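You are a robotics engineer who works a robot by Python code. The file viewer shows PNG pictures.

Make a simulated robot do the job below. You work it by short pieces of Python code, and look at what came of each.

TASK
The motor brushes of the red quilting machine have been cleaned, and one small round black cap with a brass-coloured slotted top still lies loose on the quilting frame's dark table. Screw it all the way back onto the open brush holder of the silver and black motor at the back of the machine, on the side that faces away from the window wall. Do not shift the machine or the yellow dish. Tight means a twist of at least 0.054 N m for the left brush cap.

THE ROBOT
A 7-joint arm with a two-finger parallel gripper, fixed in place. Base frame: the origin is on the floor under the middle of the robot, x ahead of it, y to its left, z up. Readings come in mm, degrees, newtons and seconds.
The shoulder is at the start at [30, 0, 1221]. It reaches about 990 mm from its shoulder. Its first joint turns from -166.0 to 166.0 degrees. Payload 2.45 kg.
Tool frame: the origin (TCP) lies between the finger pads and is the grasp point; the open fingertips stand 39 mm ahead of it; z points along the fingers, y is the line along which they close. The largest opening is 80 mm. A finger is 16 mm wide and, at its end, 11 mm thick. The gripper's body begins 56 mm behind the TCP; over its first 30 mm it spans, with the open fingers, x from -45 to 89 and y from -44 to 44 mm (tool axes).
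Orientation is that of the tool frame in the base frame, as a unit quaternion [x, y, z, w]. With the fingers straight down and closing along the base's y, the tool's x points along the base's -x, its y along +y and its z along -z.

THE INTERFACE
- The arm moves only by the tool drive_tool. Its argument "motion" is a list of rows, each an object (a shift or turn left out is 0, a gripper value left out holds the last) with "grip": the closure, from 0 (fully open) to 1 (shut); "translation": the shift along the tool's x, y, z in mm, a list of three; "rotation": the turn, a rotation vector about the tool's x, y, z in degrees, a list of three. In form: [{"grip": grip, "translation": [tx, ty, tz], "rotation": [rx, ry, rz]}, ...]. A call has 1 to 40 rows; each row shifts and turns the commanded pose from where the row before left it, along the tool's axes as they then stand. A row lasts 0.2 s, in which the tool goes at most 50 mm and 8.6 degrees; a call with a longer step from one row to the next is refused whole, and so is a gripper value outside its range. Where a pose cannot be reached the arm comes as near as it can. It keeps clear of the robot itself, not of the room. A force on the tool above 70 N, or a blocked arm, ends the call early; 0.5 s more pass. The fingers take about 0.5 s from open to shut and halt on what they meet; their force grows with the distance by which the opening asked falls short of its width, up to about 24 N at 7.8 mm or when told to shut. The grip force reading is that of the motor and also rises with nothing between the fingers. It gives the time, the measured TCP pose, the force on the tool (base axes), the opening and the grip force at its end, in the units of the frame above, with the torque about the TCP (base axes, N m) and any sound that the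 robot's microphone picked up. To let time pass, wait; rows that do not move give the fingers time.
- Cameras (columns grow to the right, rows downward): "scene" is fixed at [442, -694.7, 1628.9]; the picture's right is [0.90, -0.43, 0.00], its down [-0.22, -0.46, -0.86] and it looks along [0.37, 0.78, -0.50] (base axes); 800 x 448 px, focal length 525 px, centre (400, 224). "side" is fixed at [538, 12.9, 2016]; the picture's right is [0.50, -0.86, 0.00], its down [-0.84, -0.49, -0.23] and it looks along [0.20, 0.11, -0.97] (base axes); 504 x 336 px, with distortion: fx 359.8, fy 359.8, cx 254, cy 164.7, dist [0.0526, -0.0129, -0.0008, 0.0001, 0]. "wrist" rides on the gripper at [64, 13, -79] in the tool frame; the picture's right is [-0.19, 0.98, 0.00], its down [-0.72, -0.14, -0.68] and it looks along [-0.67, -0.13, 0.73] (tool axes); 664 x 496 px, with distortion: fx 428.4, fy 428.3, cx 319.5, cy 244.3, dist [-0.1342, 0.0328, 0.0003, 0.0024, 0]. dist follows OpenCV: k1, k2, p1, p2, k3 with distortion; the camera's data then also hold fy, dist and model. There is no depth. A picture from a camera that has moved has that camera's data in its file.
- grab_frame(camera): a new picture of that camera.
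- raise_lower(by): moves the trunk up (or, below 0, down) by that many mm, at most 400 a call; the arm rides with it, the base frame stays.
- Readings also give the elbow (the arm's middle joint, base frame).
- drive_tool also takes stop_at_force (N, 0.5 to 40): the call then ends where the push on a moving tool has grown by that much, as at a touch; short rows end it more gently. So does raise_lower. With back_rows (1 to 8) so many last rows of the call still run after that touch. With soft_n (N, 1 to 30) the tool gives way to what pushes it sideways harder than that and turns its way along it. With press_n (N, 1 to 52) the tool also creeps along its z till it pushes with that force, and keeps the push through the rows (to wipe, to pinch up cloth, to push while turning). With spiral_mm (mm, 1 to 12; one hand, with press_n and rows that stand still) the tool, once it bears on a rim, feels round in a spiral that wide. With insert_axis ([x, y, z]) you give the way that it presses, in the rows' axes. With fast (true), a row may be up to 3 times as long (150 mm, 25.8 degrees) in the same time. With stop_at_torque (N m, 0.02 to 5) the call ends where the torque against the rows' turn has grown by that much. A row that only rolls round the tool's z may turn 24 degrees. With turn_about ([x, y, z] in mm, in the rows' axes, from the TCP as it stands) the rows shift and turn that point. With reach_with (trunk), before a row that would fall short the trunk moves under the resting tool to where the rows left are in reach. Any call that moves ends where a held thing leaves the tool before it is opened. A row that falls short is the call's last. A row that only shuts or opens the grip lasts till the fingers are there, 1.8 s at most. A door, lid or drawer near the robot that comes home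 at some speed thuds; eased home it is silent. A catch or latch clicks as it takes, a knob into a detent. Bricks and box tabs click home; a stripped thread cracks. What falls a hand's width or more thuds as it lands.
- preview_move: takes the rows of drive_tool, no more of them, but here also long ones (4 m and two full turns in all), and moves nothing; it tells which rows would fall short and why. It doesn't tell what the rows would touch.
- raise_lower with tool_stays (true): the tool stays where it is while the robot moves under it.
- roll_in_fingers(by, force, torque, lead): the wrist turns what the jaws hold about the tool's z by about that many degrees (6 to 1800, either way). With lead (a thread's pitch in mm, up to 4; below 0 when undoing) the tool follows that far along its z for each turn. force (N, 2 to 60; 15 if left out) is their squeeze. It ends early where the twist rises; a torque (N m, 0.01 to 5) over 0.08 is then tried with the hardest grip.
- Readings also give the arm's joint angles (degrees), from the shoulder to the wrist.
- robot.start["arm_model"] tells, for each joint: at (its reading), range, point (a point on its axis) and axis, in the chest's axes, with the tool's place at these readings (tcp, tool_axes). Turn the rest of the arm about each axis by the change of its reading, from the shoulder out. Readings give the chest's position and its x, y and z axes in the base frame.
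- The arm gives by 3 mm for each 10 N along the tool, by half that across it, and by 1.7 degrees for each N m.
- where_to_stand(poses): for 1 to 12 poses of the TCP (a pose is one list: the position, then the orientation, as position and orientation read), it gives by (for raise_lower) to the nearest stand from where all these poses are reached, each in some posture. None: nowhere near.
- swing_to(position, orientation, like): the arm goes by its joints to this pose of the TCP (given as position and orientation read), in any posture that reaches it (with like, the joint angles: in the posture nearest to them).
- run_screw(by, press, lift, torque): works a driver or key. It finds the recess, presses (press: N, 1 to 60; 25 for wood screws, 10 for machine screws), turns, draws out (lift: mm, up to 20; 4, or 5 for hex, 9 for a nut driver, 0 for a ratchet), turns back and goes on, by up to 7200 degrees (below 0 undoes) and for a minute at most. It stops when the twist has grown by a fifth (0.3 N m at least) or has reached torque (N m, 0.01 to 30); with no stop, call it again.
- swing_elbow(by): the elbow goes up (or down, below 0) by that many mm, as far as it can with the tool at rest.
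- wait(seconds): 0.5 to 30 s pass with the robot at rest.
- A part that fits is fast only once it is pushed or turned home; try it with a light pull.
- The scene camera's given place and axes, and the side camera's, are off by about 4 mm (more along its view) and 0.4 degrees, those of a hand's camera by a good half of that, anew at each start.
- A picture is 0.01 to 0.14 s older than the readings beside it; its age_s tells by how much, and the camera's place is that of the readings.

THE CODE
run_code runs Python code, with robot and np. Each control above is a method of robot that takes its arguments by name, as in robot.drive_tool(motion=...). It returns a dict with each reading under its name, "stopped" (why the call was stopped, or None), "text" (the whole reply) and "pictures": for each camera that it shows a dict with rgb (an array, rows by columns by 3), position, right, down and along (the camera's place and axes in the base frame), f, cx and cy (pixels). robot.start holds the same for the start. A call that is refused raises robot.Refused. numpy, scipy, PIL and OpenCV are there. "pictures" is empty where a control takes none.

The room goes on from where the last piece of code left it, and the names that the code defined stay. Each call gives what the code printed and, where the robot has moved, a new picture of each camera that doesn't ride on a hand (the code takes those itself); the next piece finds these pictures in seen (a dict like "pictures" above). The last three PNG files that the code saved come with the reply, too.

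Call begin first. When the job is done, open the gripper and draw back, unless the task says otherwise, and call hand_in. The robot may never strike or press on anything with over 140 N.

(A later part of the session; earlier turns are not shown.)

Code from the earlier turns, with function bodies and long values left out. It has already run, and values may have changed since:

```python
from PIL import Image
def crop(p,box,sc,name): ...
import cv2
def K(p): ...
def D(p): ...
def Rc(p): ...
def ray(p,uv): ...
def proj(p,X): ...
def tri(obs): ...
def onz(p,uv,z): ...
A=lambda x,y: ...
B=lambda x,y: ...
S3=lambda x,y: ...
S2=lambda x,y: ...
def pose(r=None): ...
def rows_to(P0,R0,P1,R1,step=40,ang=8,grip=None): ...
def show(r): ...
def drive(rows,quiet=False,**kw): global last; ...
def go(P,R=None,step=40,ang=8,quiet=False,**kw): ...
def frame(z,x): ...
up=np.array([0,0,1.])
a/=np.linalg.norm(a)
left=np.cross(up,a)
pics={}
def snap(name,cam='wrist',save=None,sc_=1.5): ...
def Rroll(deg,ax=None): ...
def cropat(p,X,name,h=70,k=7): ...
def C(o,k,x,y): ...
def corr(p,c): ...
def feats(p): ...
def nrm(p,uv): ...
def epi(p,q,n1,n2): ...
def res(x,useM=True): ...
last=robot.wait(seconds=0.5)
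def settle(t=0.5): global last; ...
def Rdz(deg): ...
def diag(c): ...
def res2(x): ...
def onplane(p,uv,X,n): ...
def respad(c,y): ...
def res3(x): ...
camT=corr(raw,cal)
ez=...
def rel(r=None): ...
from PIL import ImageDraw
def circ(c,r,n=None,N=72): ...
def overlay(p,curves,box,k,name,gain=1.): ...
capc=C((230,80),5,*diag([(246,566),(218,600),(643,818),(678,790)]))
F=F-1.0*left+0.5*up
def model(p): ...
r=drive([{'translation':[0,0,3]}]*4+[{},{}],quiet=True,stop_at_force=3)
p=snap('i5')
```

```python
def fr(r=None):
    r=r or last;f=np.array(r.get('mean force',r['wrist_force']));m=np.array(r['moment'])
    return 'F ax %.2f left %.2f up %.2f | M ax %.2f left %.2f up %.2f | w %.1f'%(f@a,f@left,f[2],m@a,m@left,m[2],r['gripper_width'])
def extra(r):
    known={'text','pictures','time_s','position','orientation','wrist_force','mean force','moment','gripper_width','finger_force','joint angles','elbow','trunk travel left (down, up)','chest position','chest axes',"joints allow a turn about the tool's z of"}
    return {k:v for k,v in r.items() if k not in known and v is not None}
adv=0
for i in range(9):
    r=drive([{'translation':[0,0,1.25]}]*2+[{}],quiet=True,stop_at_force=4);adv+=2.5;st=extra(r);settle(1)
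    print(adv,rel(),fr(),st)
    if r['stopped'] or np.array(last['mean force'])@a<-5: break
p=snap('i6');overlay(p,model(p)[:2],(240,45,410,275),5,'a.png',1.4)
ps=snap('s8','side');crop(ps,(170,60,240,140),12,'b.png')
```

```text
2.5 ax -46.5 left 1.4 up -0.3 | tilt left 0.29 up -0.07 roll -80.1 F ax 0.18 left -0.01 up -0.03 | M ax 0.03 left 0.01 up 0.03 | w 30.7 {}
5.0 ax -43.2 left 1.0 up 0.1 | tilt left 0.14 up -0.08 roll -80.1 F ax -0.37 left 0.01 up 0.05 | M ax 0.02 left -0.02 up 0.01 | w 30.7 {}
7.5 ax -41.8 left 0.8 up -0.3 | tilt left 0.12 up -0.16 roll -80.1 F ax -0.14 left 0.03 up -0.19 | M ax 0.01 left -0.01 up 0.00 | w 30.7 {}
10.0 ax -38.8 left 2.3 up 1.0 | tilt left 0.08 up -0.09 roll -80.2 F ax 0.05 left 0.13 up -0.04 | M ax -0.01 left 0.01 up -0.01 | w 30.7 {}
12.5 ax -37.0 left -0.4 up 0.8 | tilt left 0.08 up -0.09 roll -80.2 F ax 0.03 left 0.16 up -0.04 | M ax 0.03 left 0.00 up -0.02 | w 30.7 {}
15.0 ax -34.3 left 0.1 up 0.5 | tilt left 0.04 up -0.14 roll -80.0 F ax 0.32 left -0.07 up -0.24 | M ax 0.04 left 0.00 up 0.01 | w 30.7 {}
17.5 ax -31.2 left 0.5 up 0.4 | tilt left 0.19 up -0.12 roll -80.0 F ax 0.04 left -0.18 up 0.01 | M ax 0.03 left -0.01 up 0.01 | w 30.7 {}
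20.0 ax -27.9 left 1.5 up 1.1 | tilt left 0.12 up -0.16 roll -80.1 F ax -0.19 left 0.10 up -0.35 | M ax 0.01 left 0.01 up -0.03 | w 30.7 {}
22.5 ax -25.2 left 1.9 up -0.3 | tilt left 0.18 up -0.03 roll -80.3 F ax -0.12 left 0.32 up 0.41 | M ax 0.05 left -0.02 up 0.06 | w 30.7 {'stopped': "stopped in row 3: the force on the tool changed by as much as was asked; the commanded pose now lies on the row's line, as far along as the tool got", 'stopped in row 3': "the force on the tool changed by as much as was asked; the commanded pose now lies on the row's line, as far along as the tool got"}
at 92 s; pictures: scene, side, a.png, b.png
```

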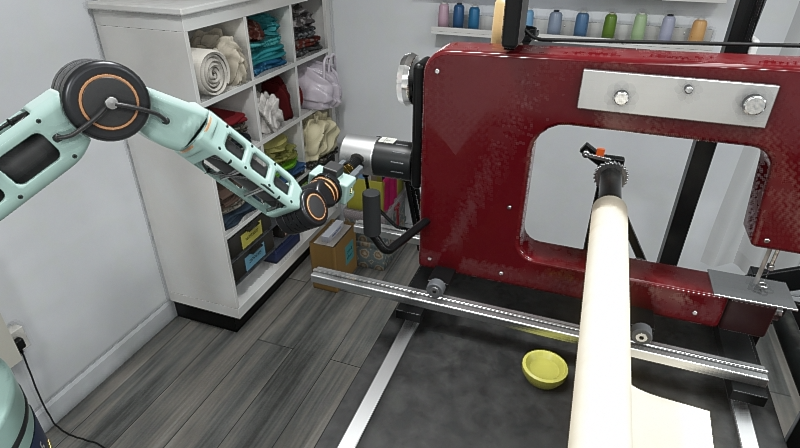

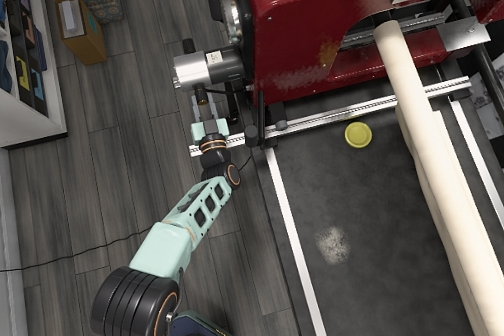

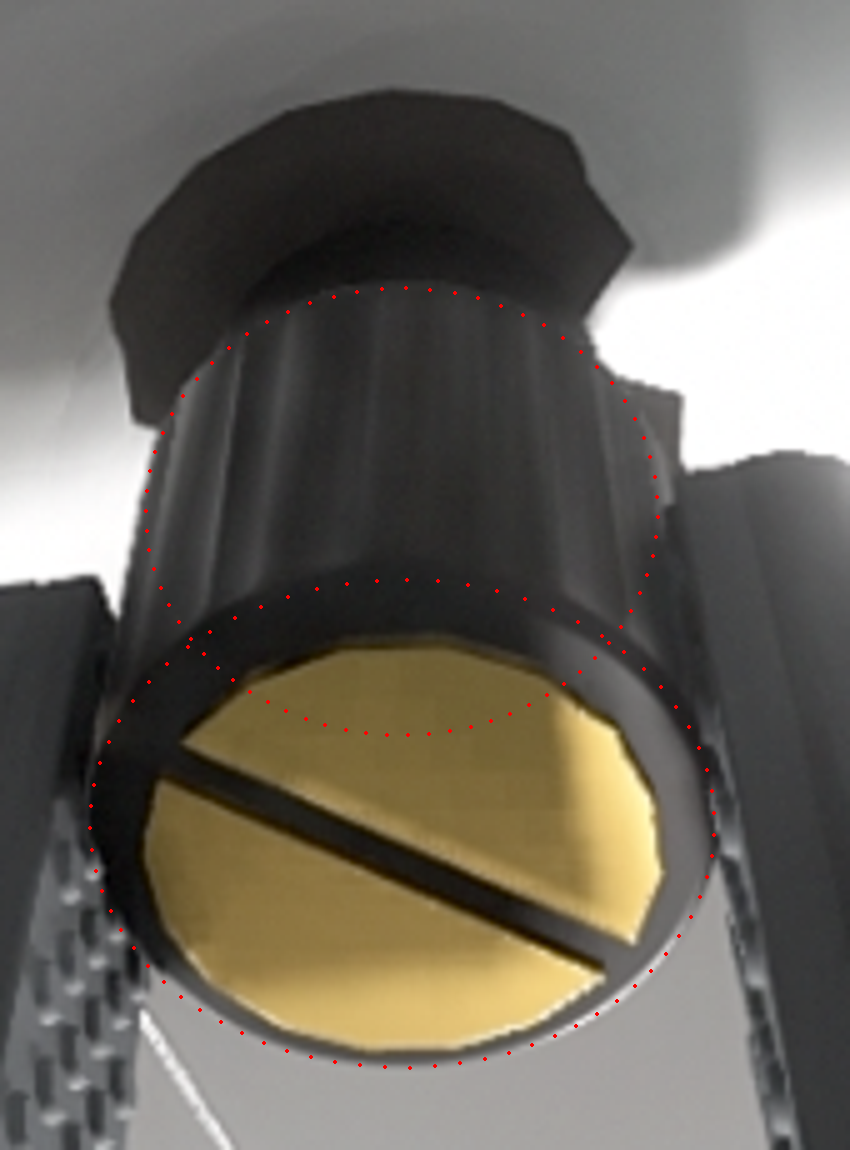

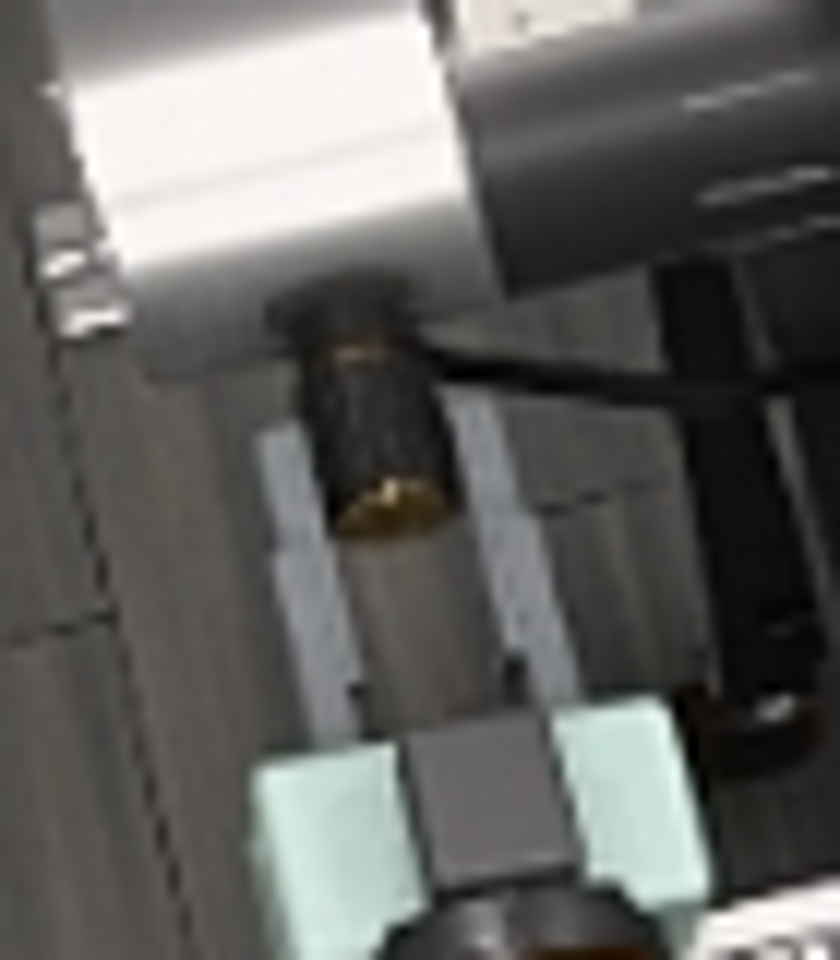

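```python
for i in range(5):
    r=drive([{'translation':[0,0,0.4]},{},{}],quiet=True);st=extra(r);settle(1)
    print(rel(),fr(),st)
    if np.array(last['mean force'])@a<-3: break
p=snap('i7');overlay(p,model(p)[:2],(240,45,410,275),5,'a.png',1.4)
ps=snap('s9','side');crop(ps,(170,60,240,140),12,'b.png')
```

```text
ax -25.2 left 1.9 up -0.3 | tilt left 0.18 up -0.03 roll -80.3 F ax -0.38 left 0.22 up 0.46 | M ax 0.04 left 0.00 up 0.09 | w 30.7 {}
ax -25.2 left 1.9 up -0.3 | tilt left 0.37 up -0.03 roll -80.1 F ax -0.15 left 0.37 up 0.79 | M ax 0.00 left -0.01 up 0.06 | w 30.7 {}
ax -25.2 left 1.9 up -0.2 | tilt left 0.12 up -0.16 roll -80.1 F ax -2.70 left 0.27 up -0.50 | M ax -0.01 left -0.03 up 0.07 | w 30.7 {}
ax -25.2 left 1.9 up -0.2 | tilt left 0.12 up -0.16 roll -80.1 F ax -2.58 left 0.21 up -0.57 | M ax -0.06 left -0.04 up 0.09 | w 30.7 {}
ax -25.2 left 1.9 up -0.2 | tilt left 0.12 up -0.16 roll -80.1 F ax -2.77 left 0.14 up -0.48 | M ax -0.03 left 0.01 up 0.06 | w 30.7 {}
at 100 s; pictures: scene, side, a.png, b.png
```

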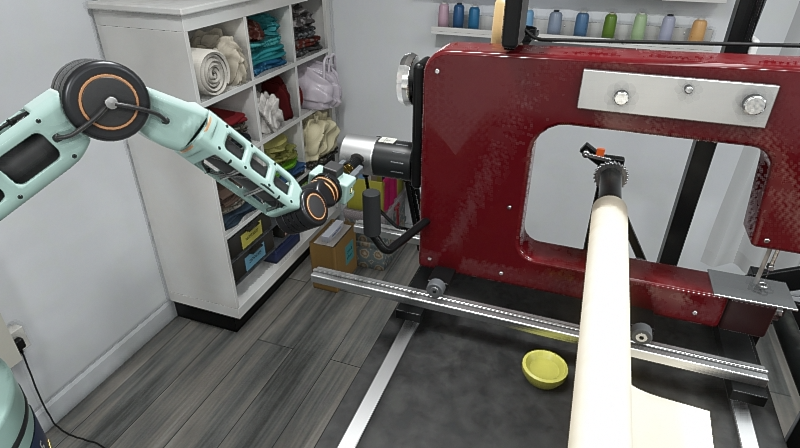

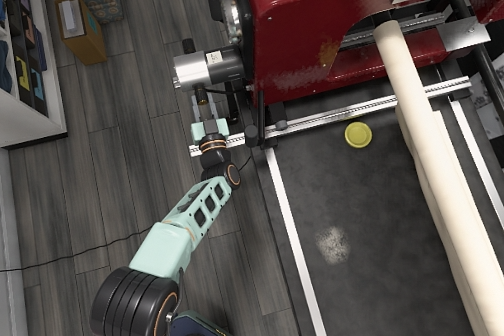

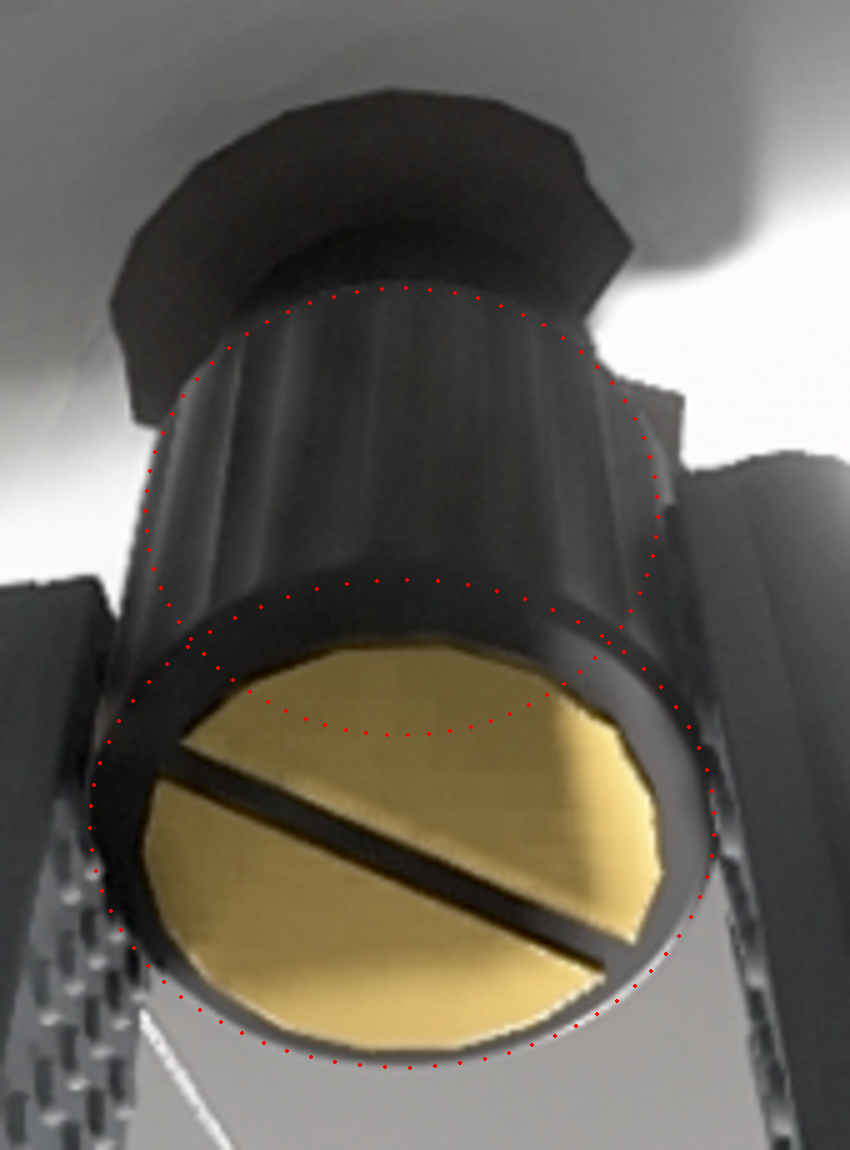

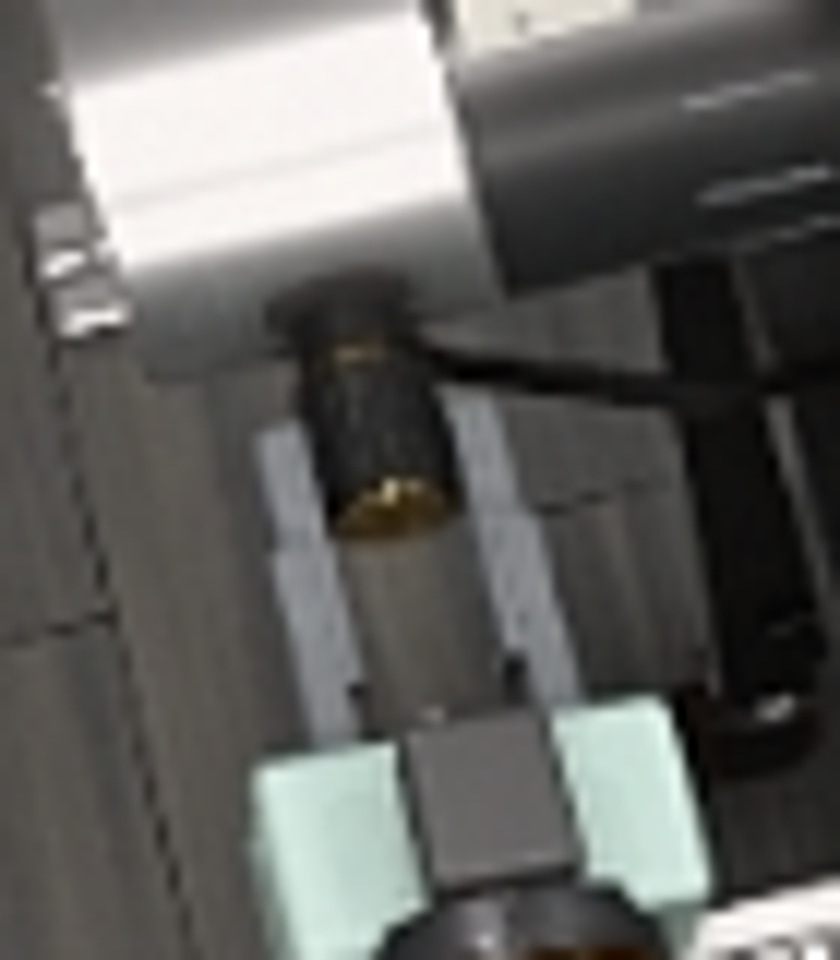

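```python
def avg(n=8):
    fs=[];ms=[]
    for i in range(n):
        r=settle(0.5);fs.append(r['mean force']);ms.append(r['moment'])
        e=extra(r)
        if e: print('  !',e)
    f=np.mean(fs,0);m=np.mean(ms,0)
    return 'F ax %.2f left %.2f up %.2f | M ax %.3f(+-%.3f) left %.3f up %.3f | w %.1f ff %.1f'%(f@a,f@left,f[2],m@a,np.std(np.array(ms)@a)/np.sqrt(n),m@left,m[2],r['gripper_width'],r['finger_force'])
print(avg())
for i in range(3):
    r=drive([{'rotation':[0,0,4]}]*7+[{}],quiet=True,stop_at_torque=0.08);st=extra(r)
    print(fr(r),st);t=avg(6);print(rel(),t)
    if r['stopped']: break
p=snap('i8');overlay(p,model(p)[:2],(240,45,410,275),5,'a.png',1.4)
ps=snap('s10','side');crop(ps,(170,60,240,140),12,'b.png')
```

```text
F ax -2.72 left 0.25 up -0.69 | M ax 0.005(+-0.009) left -0.011 up 0.074 | w 30.7 ff 22.9
F ax -3.55 left 1.38 up -1.10 | M ax 0.04 left -0.01 up 0.02 | w 30.7 {}
ax -25.0 left 1.4 up -0.4 | tilt left 0.30 up -0.01 roll -52.1 F ax -3.21 left 0.42 up -1.46 | M ax -0.013(+-0.005) left 0.010 up 0.037 | w 30.7 ff 23.5
F ax -2.48 left 0.89 up -1.60 | M ax -0.02 left -0.12 up -0.01 | w 30.7 {}
ax -26.3 left 0.4 up -0.2 | tilt left 0.25 up -0.05 roll -23.8 F ax -3.39 left 0.57 up -2.04 | M ax -0.002(+-0.009) left -0.117 up 0.030 | w 30.7 ff 23.1
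F ax -1.95 left -2.99 up -3.00 | M ax -0.02 left -0.01 up 0.02 | w 30.7 {}
ax -26.2 left 0.4 up -0.7 | tilt left -0.08 up -0.16 roll 4.2 F ax -2.28 left -1.94 up -2.93 | M ax 0.003(+-0.007) left -0.059 up 0.023 | w 30.7 ff 23.0
at 119 s; pictures: scene, side, a.png, b.png
```

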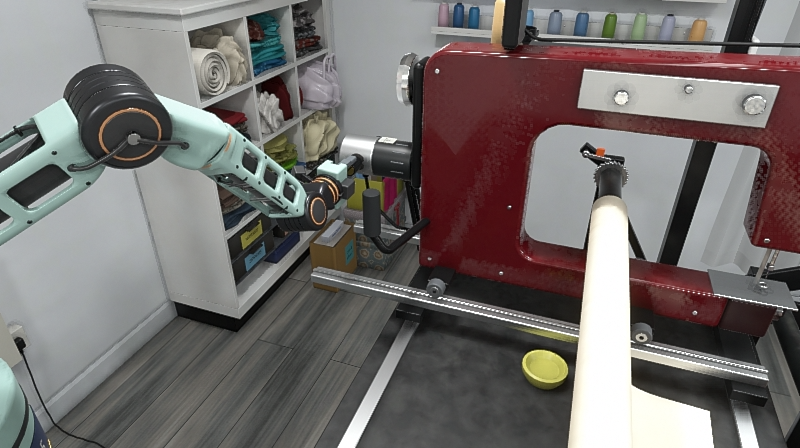

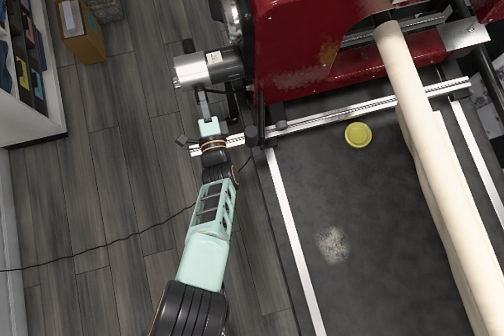

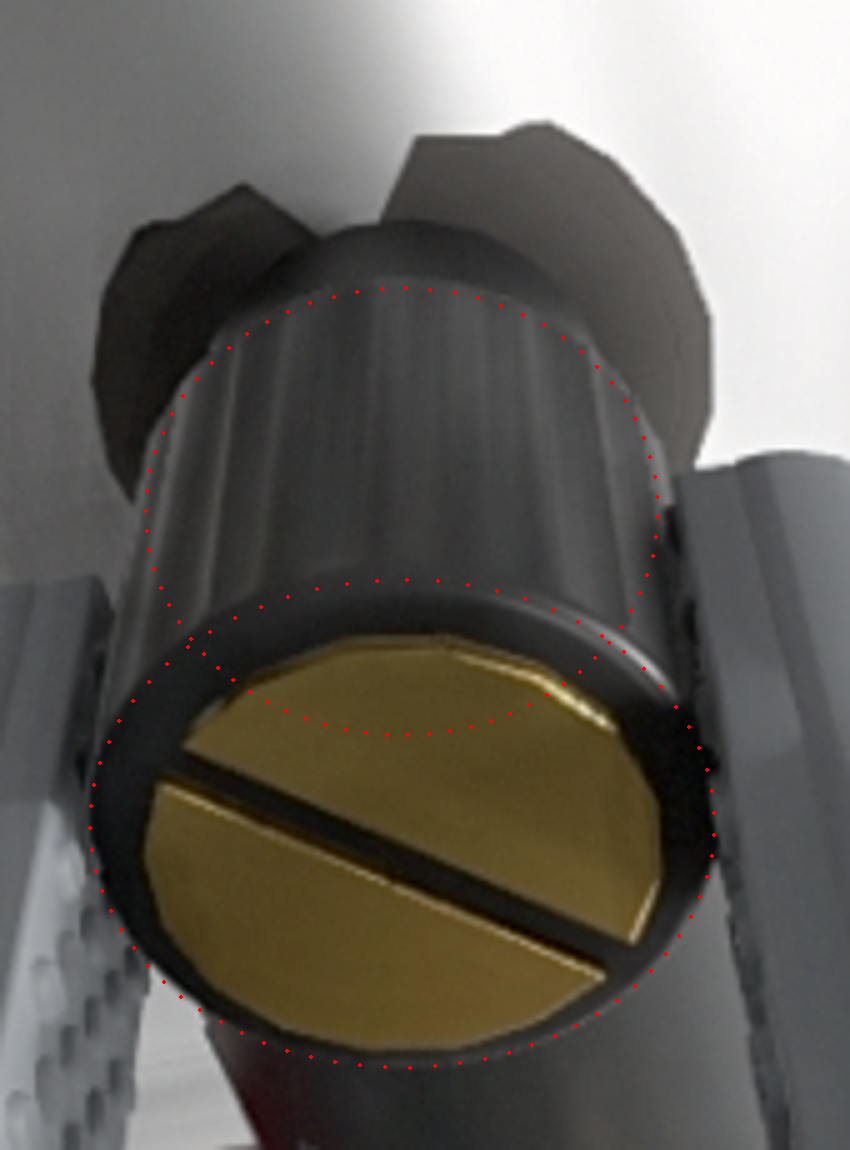

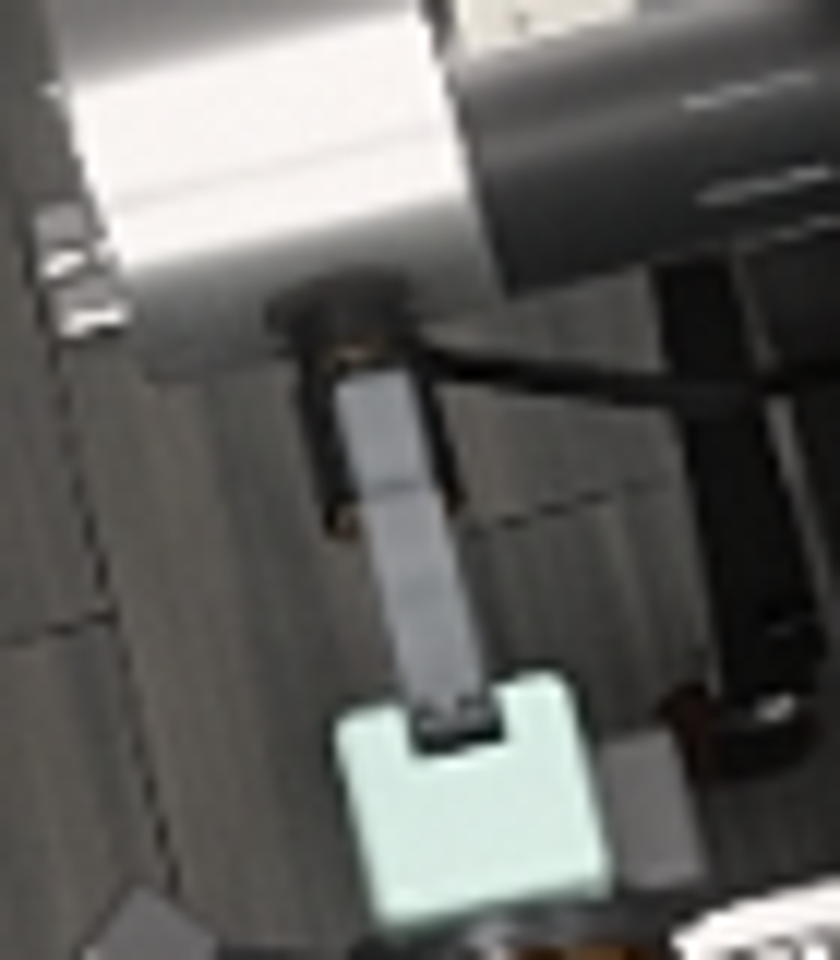

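```python
def wt(v): return (pose()[1].T@np.array(v,float)).tolist()
r=drive([{'translation':wt(-0.3*left-0.4*up+0.3*a)}],quiet=True)
for i in range(3):
    r=drive([{'rotation':[0,0,4],'translation':[0,0,0.015]}]*7+[{}],quiet=True,stop_at_torque=0.08);st=extra(r)
    print(fr(r),st);t=avg(6);print(rel(),t)
    if r['stopped']: break
p=snap('i9');overlay(p,model(p)[:2],(240,45,410,275),5,'a.png',1.4)
pulled=0
for i in range(4):
    r=drive([{'translation':[0,0,-0.8]},{},{}],quiet=True);pulled+=.8;settle(1);print(pulled,rel(),fr())
    if np.array(last['mean force'])@a>2.5: break
p=snap('i10');overlay(p,model(p)[:2],(240,45,410,275),5,'c.png',1.4)
ps=snap('s11','side');crop(ps,(170,60,240,140),12,'b.png')
```

```text
F ax -3.82 left 0.25 up -3.20 | M ax -0.01 left 0.05 up -0.03 | w 30.7 {}
ax -25.5 left 0.3 up -1.4 | tilt left 0.20 up -0.23 roll 32.0 F ax -3.47 left -0.60 up -3.16 | M ax -0.005(+-0.005) left 0.047 up 0.002 | w 30.7 ff 22.9
F ax -3.82 left 0.39 up -3.80 | M ax -0.02 left 0.10 up -0.01 | w 30.7 {}
ax -25.2 left 0.7 up -1.6 | tilt left 0.31 up -0.35 roll 60.1 F ax -3.65 left -0.55 up -2.91 | M ax -0.006(+-0.008) left 0.036 up 0.022 | w 30.7 ff 23.2
F ax -2.48 left 0.75 up -3.00 | M ax -0.02 left 0.20 up 0.29 | w 30.7 {}
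ax -26.3 left 1.3 up -1.9 | tilt left 0.38 up -0.25 roll 87.9 F ax -2.48 left 1.44 up -3.38 | M ax -0.003(+-0.006) left 0.092 up 0.303 | w 30.7 ff 23.2
0.8 ax -26.3 left 1.3 up -1.8 | tilt left 0.35 up -0.32 roll 87.9 F ax -2.42 left 1.69 up -3.58 | M ax 0.02 left 0.11 up 0.33 | w 30.7
1.6 ax -26.3 left 1.3 up -1.8 | tilt left 0.38 up -0.31 roll 87.8 F ax 1.05 left 0.65 up -4.45 | M ax 0.01 left 0.10 up 0.29 | w 30.7
2.4000000000000004 ax -26.4 left 1.2 up -1.7 | tilt left 0.38 up -0.25 roll 87.9 F ax 2.74 left 0.74 up -4.07 | M ax -0.02 left 0.04 up 0.30 | w 30.7
at 139 s; pictures: scene, side, a.png, c.png, b.png
```

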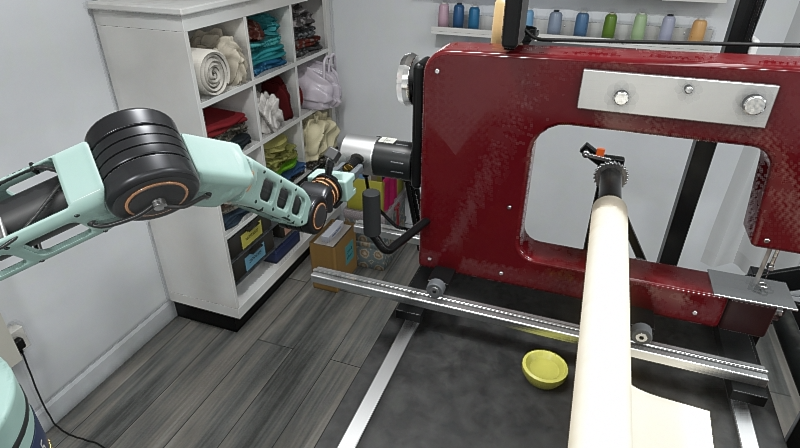

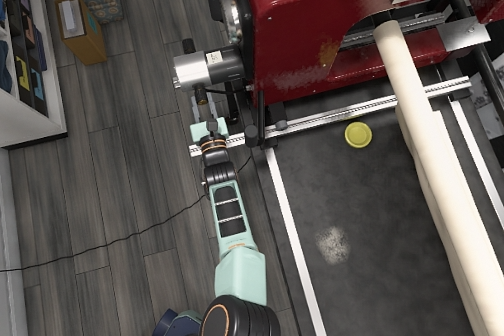

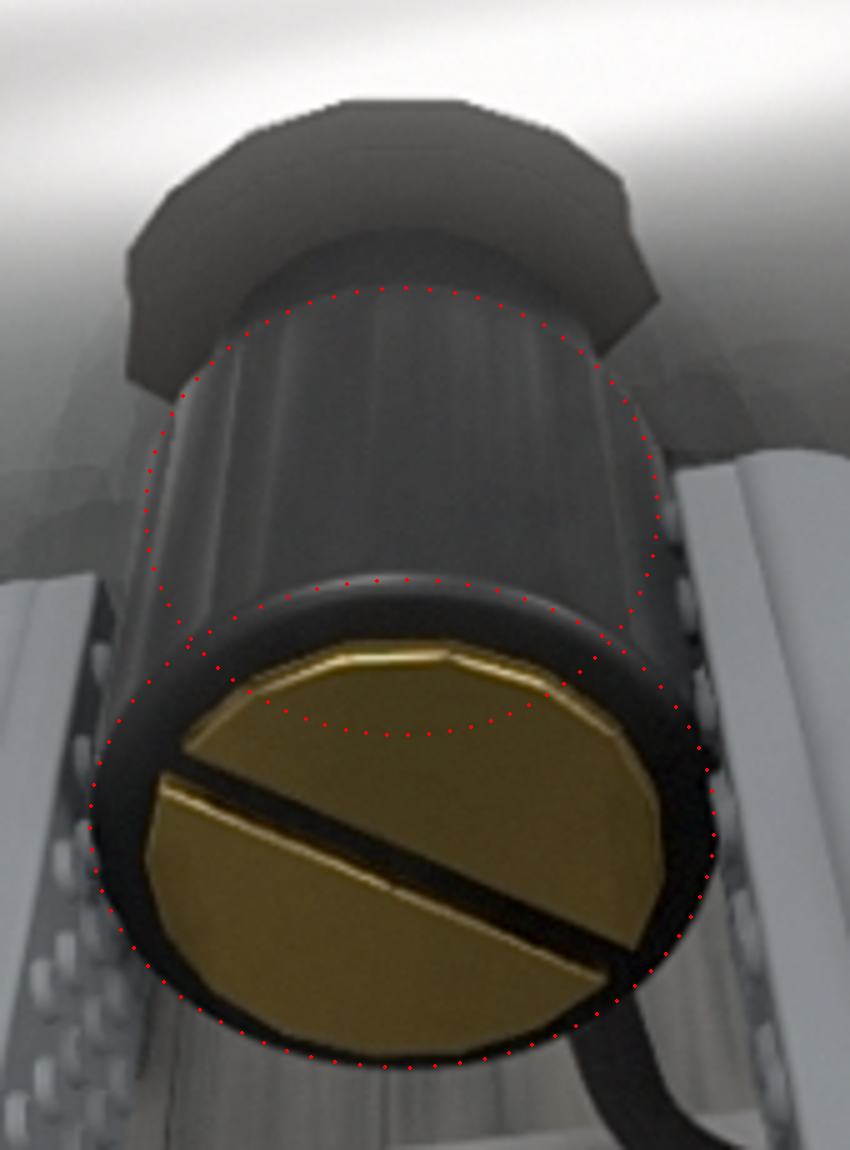

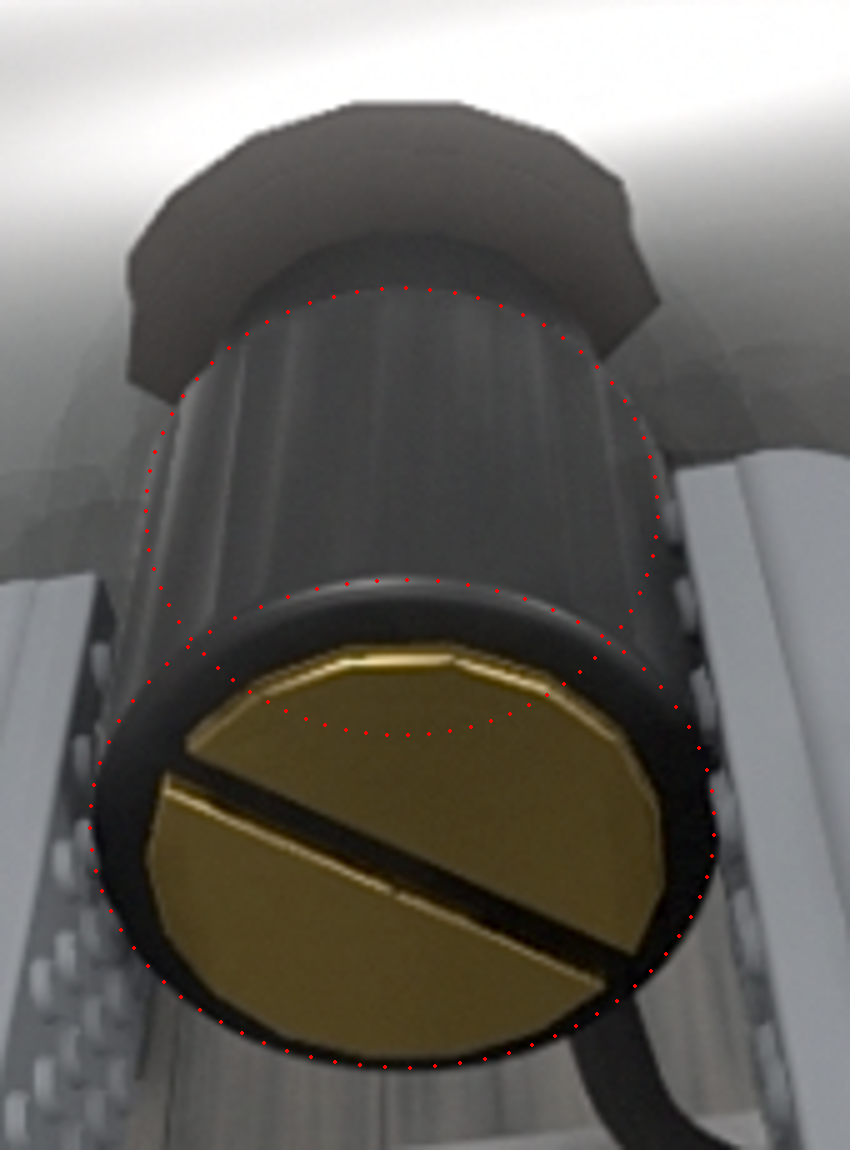

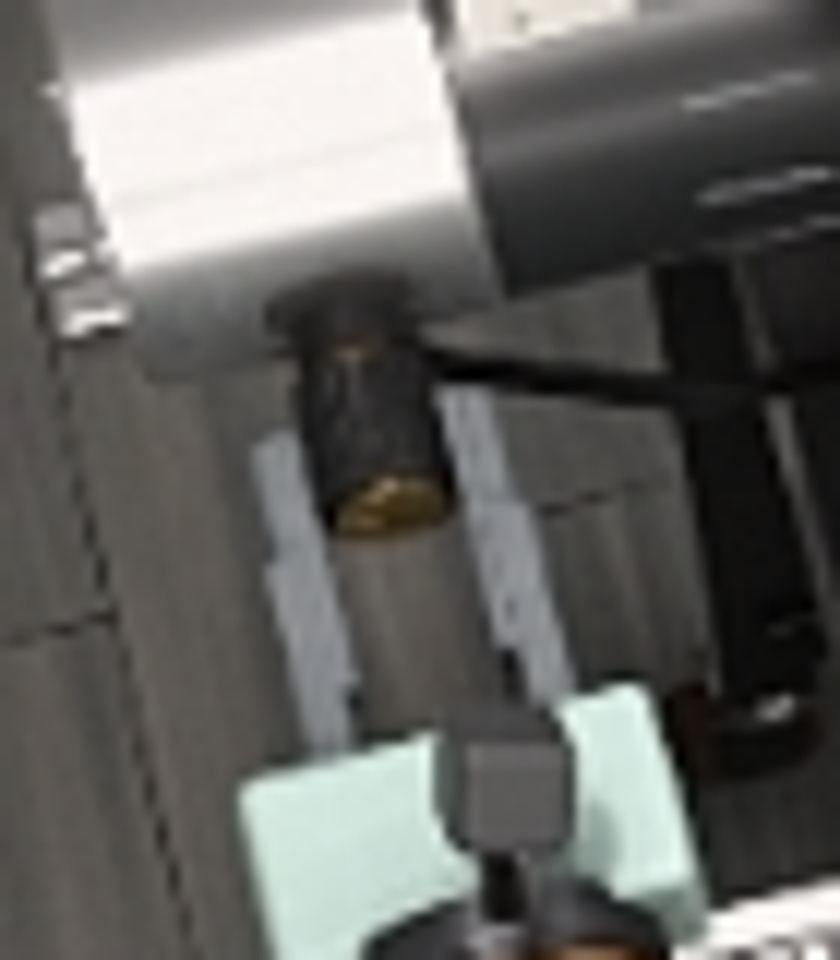

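```python
r=drive([{'translation':wt(1.2*a-0.7*up)},{}],quiet=True);settle(1);print(rel(),fr())
r=drive([{'grip':0.5},{},{}],quiet=True);settle(1);print(rel(),fr(),extra(r))
p=snap('j0');overlay(p,model(p)[:2],(240,45,410,275),4,'a.png',1.4)
r=drive([{'rotation':[0,0,-8]}]*11+[{}],quiet=True);settle(1);print(rel(),fr(),extra(r))
p=snap('j1');overlay(p,model(p)[:2],(240,45,410,275),4,'b.png',1.4)
r=drive([{'rotation':[0,0,-7]}]*10+[{}],quiet=True);settle(1);print(rel(),fr(),extra(r))
p=snap('j2');overlay(p,model(p)[:2],(240,45,410,275),4,'c.png',1.4)
print(avg(12))
```

```text
ax -26.4 left 1.2 up -1.7 | tilt left 0.28 up -0.20 roll 87.8 F ax 1.50 left 0.53 up -1.84 | M ax 0.01 left 0.01 up 0.32 | w 30.7
ax -26.8 left 0.4 up -1.1 | tilt left -0.05 up -0.21 roll 88.0 F ax -0.11 left 0.01 up -0.03 | M ax -0.01 left -0.01 up -0.03 | w 40.0 {}
ax -26.0 left 0.3 up -0.6 | tilt left 0.31 up -0.07 roll -0.0 F ax -0.24 left 0.15 up -0.13 | M ax 0.01 left 0.02 up 0.00 | w 40.0 {}
ax -25.9 left -1.1 up -1.4 | tilt left 0.08 up -0.02 roll -69.8 F ax -0.16 left 0.04 up -0.13 | M ax 0.04 left -0.04 up -0.02 | w 40.0 {}
F ax 0.05 left -0.01 up -0.08 | M ax 0.003(+-0.006) left -0.002 up 0.006 | w 40.0 ff 0.1
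at 156 s; pictures: scene, side, a.png, b.png, c.png
```

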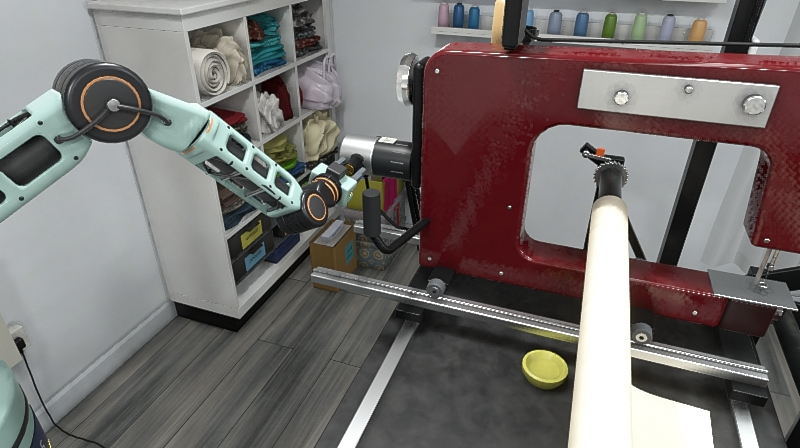

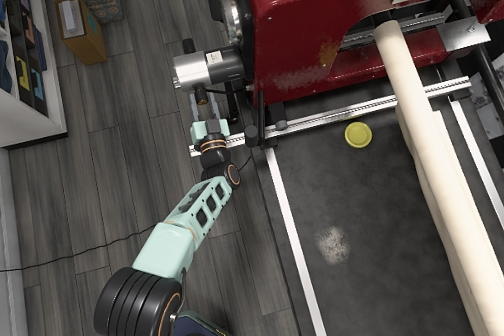

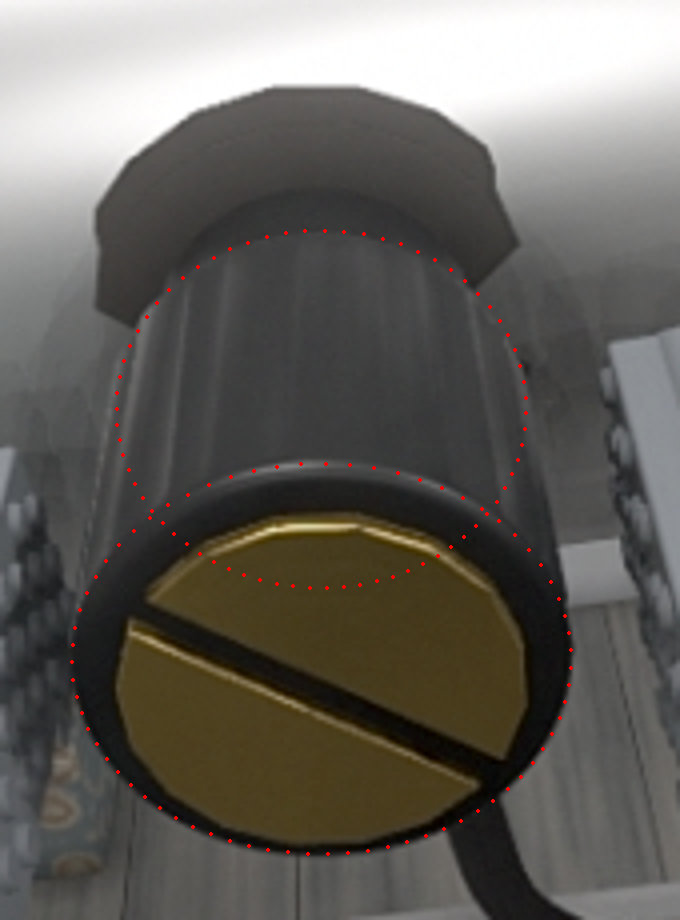

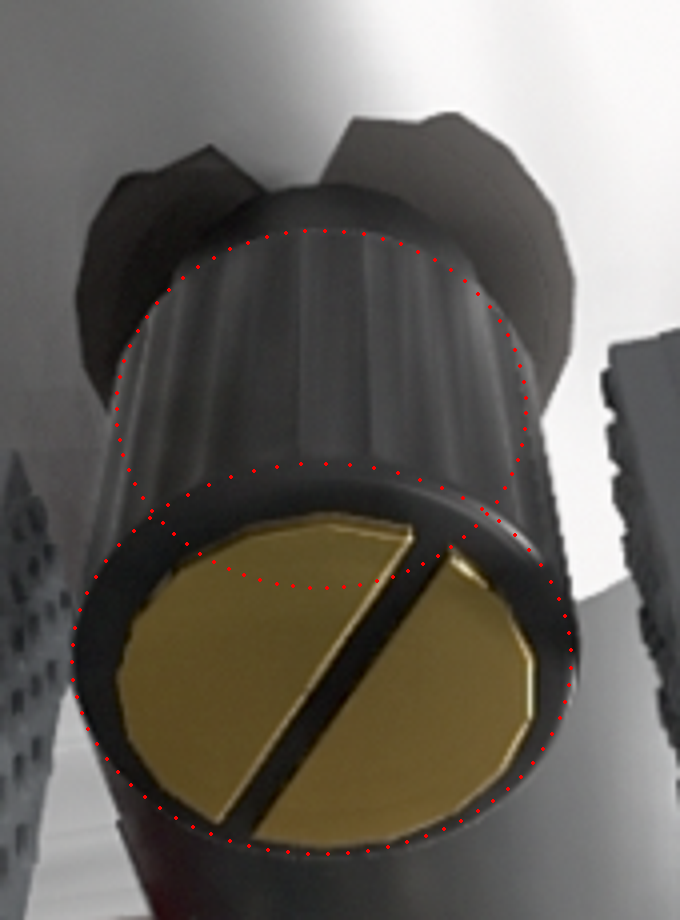

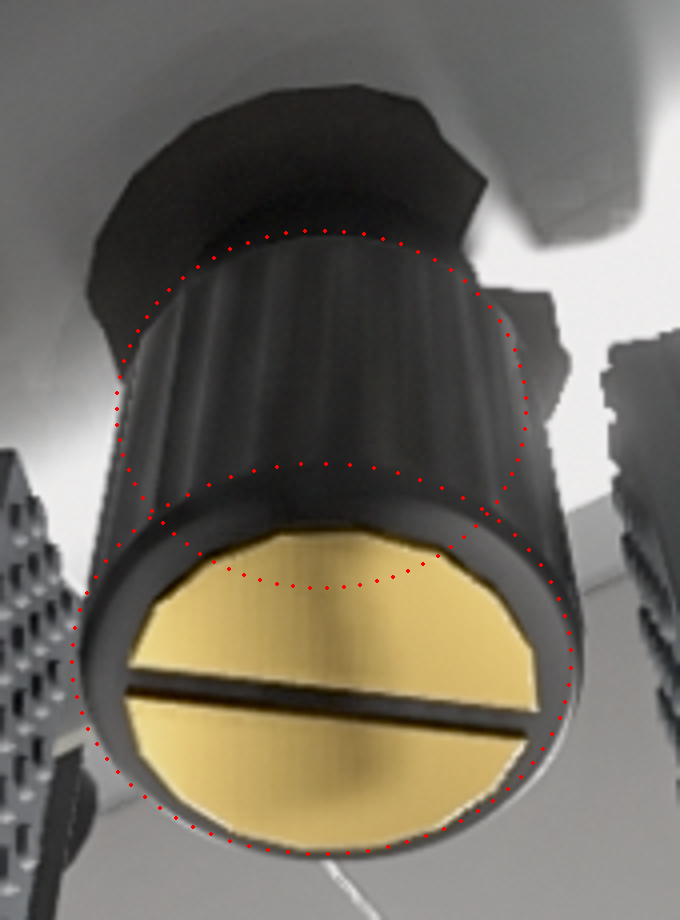

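```python
from scipy import ndimage as ndi
def rectify(p,z=3.,h=17,res=.1):
    g=np.arange(-h,h+1e-6,res);X,Y=np.meshgrid(g,g)
    uv=proj(camT,np.c_[X.ravel(),Y.ravel(),np.full(X.size,z)]).astype(np.float32)
    return cv2.remap(p['rgb'],uv[:,0].reshape(X.shape),uv[:,1].reshape(X.shape),cv2.INTER_LINEAR),g
def slot(p):
    im,g=rectify(p);im=im.astype(float);br=np.log(im[...,0]+10)
    best=[]
    t=np.linspace(-10,10,81)
    for th in np.arange(0,180,.5):
        c,s_=np.cos(np.radians(th)),np.sin(np.radians(th));offs=np.arange(-4,4.01,.1)
        X=t[None]*c-offs[:,None]*s_;Y=t[None]*s_+offs[:,None]*c
        prof=ndi.map_coordinates(br,[(Y-g[0])/.1,(X-g[0])/.1],order=1).mean(1)
        best.append((np.diff(prof)**2).sum())
    th=np.arange(0,180,.5)[np.argmax(best)]
    R_=p['tcp'][1];roll=np.degrees(np.arctan2(R_[2,0],R_[:,0]@left))
    return th,round((th+roll)%180,1)
for n in ['i6','i8','i9','j0','j1','j2']: print(n,slot(pics[n]))
def roll_now():
    R_=pose()[1];return np.degrees(np.arctan2(R_[2,0],R_[:,0]@left))
r=drive([{'translation':wt(0.3*left+0.3*up+0.5*a)},{'grip':0.64},{},{}],quiet=True);print(avg(4))
p=snap('k');print(slot(p))
for i in range(5):
    r=drive([{'rotation':[0,0,3.5],'translation':[0,0,0.012]}]*8+[{}],quiet=True,stop_at_torque=0.05);st=extra(r)
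    t=avg(6);p=snap('k');print(rel(),t,slot(p),st)
    if r['stopped']: break
overlay(p,model(p)[:2],(240,45,410,275),4,'a.png',1.4)
ps=snap('s12','side');crop(ps,(170,60,240,140),12,'b.png')
```

```text
i6 (np.float64(131.0), np.float64(50.7))
i8 (np.float64(130.5), np.float64(134.7))
i9 (np.float64(131.0), np.float64(38.9))
j0 (np.float64(131.0), np.float64(39.0))
j1 (np.float64(39.5), np.float64(39.5))
j2 (np.float64(109.5), np.float64(39.7))
F ax 0.33 left 0.98 up 0.28 | M ax 0.011(+-0.012) left -0.003 up 0.025 | w 30.8 ff 4.4
(np.float64(109.5), np.float64(39.6))
ax -26.2 left -0.3 up -1.4 | tilt left 0.32 up -0.11 roll -42.0 F ax 0.13 left -2.74 up 0.99 | M ax 0.005(+-0.004) left -0.073 up 0.023 | w 30.8 ff 3.8 (np.float64(109.5), np.float64(67.5)) {}
ax -25.9 left -0.3 up -1.6 | tilt left 0.31 up -0.16 roll -14.0 F ax -0.18 left -2.28 up 0.04 | M ax 0.015(+-0.007) left -0.001 up -0.018 | w 30.8 ff 4.0 (np.float64(109.0), np.float64(95.0)) {}
ax -24.6 left 0.3 up 0.1 | tilt left 0.16 up -0.08 roll 13.9 F ax -0.22 left -2.35 up -0.06 | M ax 0.013(+-0.008) left 0.001 up -0.015 | w 30.8 ff 4.2 (np.float64(109.0), np.float64(122.9)) {}
ax -24.5 left 0.3 up -0.0 | tilt left 0.18 up -0.14 roll 42.0 F ax 1.28 left 1.99 up -0.10 | M ax 0.015(+-0.011) left 0.008 up 0.020 | w 30.8 ff 3.5 (np.float64(108.5), np.float64(150.5)) {}
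ax -24.5 left 0.5 up -0.1 | tilt left 0.35 up -0.32 roll 69.8 F ax 2.04 left -0.67 up -0.06 | M ax -0.006(+-0.005) left 0.001 up -0.015 | w 30.8 ff 4.5 (np.float64(108.0), np.float64(177.8)) {}
at 184 s; pictures: scene, side, a.png, b.png
```

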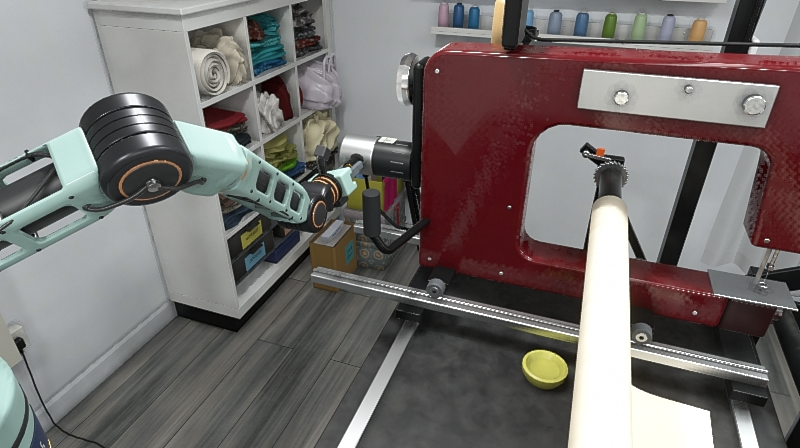

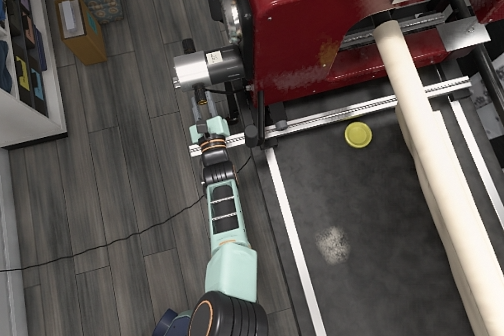

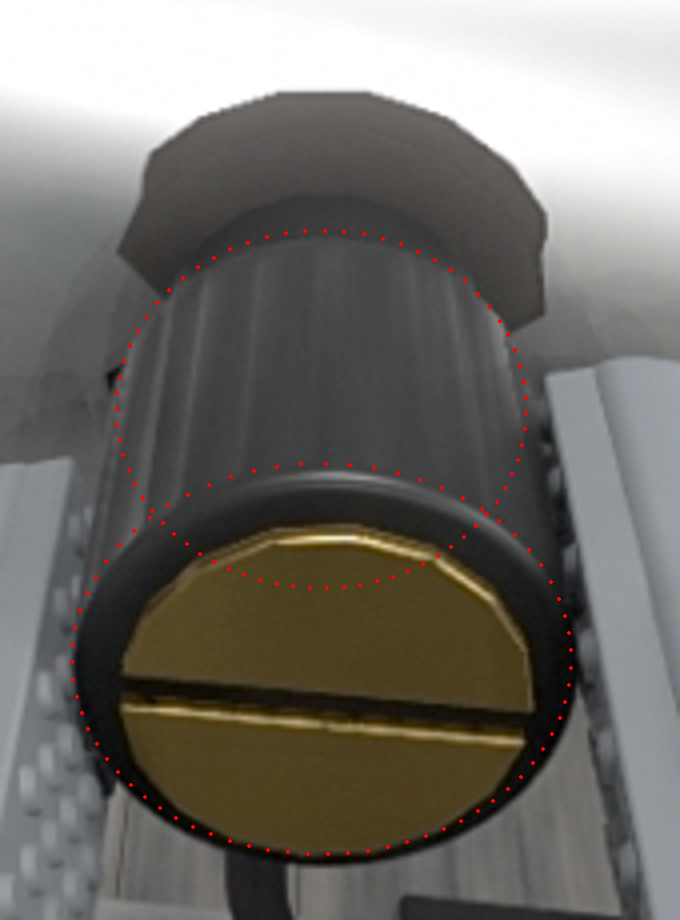

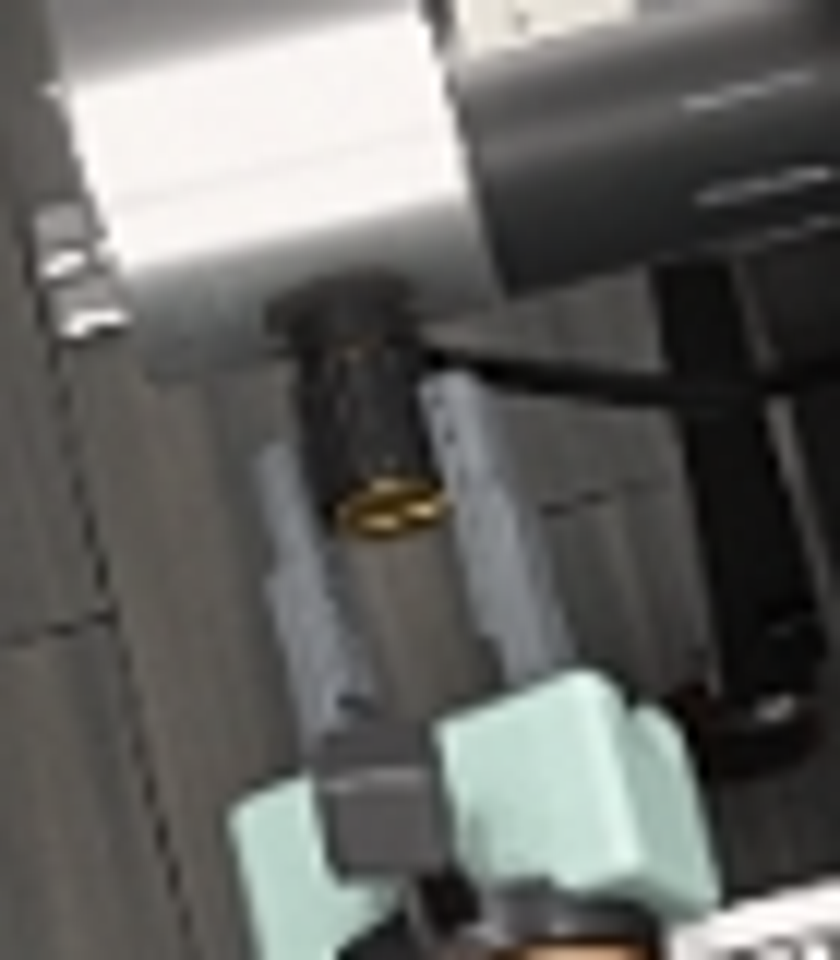

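```python
total=306
def rewind(to=-70,fwd=0.3):
    r=drive([{'grip':0.5},{},{}],quiet=True)
    d=to-roll_now();n=int(np.ceil(abs(d)/8))
    r=drive([{'rotation':[0,0,d/n],'translation':[0,0,fwd/n]}]*n+[{}],quiet=True);e=extra(r)
    if e: print(e)
def stroke(grip=0.64,n=5):
    global total
    r=drive([{'grip':grip},{},{}],quiet=True);print('grip',avg(2))
    p=snap('k');t0,w0=slot(p)
    for i in range(n):
        r=drive([{'rotation':[0,0,3.5],'translation':[0,0,0.014]}]*8+[{}],quiet=True,stop_at_torque=0.05);st=extra(r)
        t=avg(4);p=snap('k');t1,w1=slot(p);dw=(w1-w0+90)%180-90;total+=dw;w0=w1
        print(rel(),t,t1,'total %.1f'%total,st)
        if r['stopped'] or dw<24: return False
    return True
for k in range(3):
    rewind()
    ok=stroke()
    if not ok: break
p=pics['k'];overlay(p,model(p)[:2],(240,45,410,275),4,'a.png',1.4)
ps=snap('s13','side');crop(ps,(170,60,240,140),12,'b.png')
```

```text
grip F ax 0.50 left 0.26 up 1.05 | M ax 0.021(+-0.010) left -0.007 up 0.055 | w 30.9 ff 4.9
ax -24.5 left 0.2 up -0.3 | tilt left -0.04 up -0.34 roll -42.2 F ax 1.18 left 0.96 up -0.08 | M ax -0.024(+-0.006) left -0.039 up 0.062 | w 31.1 ff 4.7 69.0 total 334.6 {}
ax -25.0 left 0.2 up -1.2 | tilt left 0.09 up 0.19 roll -14.1 F ax -0.21 left -2.10 up -0.06 | M ax -0.009(+-0.004) left 0.065 up -0.028 | w 30.9 ff 4.9 68.5 total 362.2 {}
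ax -25.0 left 0.2 up -1.4 | tilt left -0.08 up -0.02 roll 13.6 F ax 2.12 left -1.42 up -0.17 | M ax 0.026(+-0.009) left 0.041 up -0.015 | w 30.9 ff 4.9 68.0 total 389.4 {}
ax -25.2 left -0.2 up -1.2 | tilt left 0.01 up 0.01 roll 42.2 F ax 2.21 left -1.01 up 0.01 | M ax -0.008(+-0.009) left 0.056 up 0.025 | w 30.9 ff 5.4 68.0 total 418.0 {}
ax -25.1 left -0.2 up -1.2 | tilt left 0.48 up -0.21 roll 69.5 F ax 1.05 left 1.78 up -0.17 | M ax -0.006(+-0.006) left 0.048 up 0.048 | w 30.9 ff 4.2 68.5 total 445.8 {}
grip F ax 0.59 left 1.75 up 0.70 | M ax 0.007(+-0.000) left -0.014 up 0.045 | w 30.9 ff 5.0
ax -25.2 left 0.3 up -0.7 | tilt left 0.35 up -0.05 roll -42.1 F ax -0.73 left 0.43 up 1.38 | M ax 0.013(+-0.017) left -0.044 up 0.025 | w 30.6 ff 3.7 28.0 total 473.5 {}
ax -25.1 left 0.2 up -0.8 | tilt left 0.25 up -0.38 roll -14.1 F ax 1.97 left -1.23 up 0.08 | M ax 0.000(+-0.010) left -0.011 up -0.013 | w 30.6 ff 3.5 27.5 total 501.0 {}
ax -25.3 left 0.4 up -1.0 | tilt left 0.20 up -0.01 roll 4.7 F ax 1.71 left -0.62 up 0.22 | M ax 0.048(+-0.011) left -0.005 up -0.018 | w 30.6 ff 3.8 27.5 total 519.8 {'stopped': 'stopped in row 6: the torque grew by the amount asked; the commanded pose is now the measured one', 'stopped in row 6': 'the torque grew by the amount asked; the commanded pose is now the measured one'}
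at 231 s; pictures: scene, side, a.png, b.png
```

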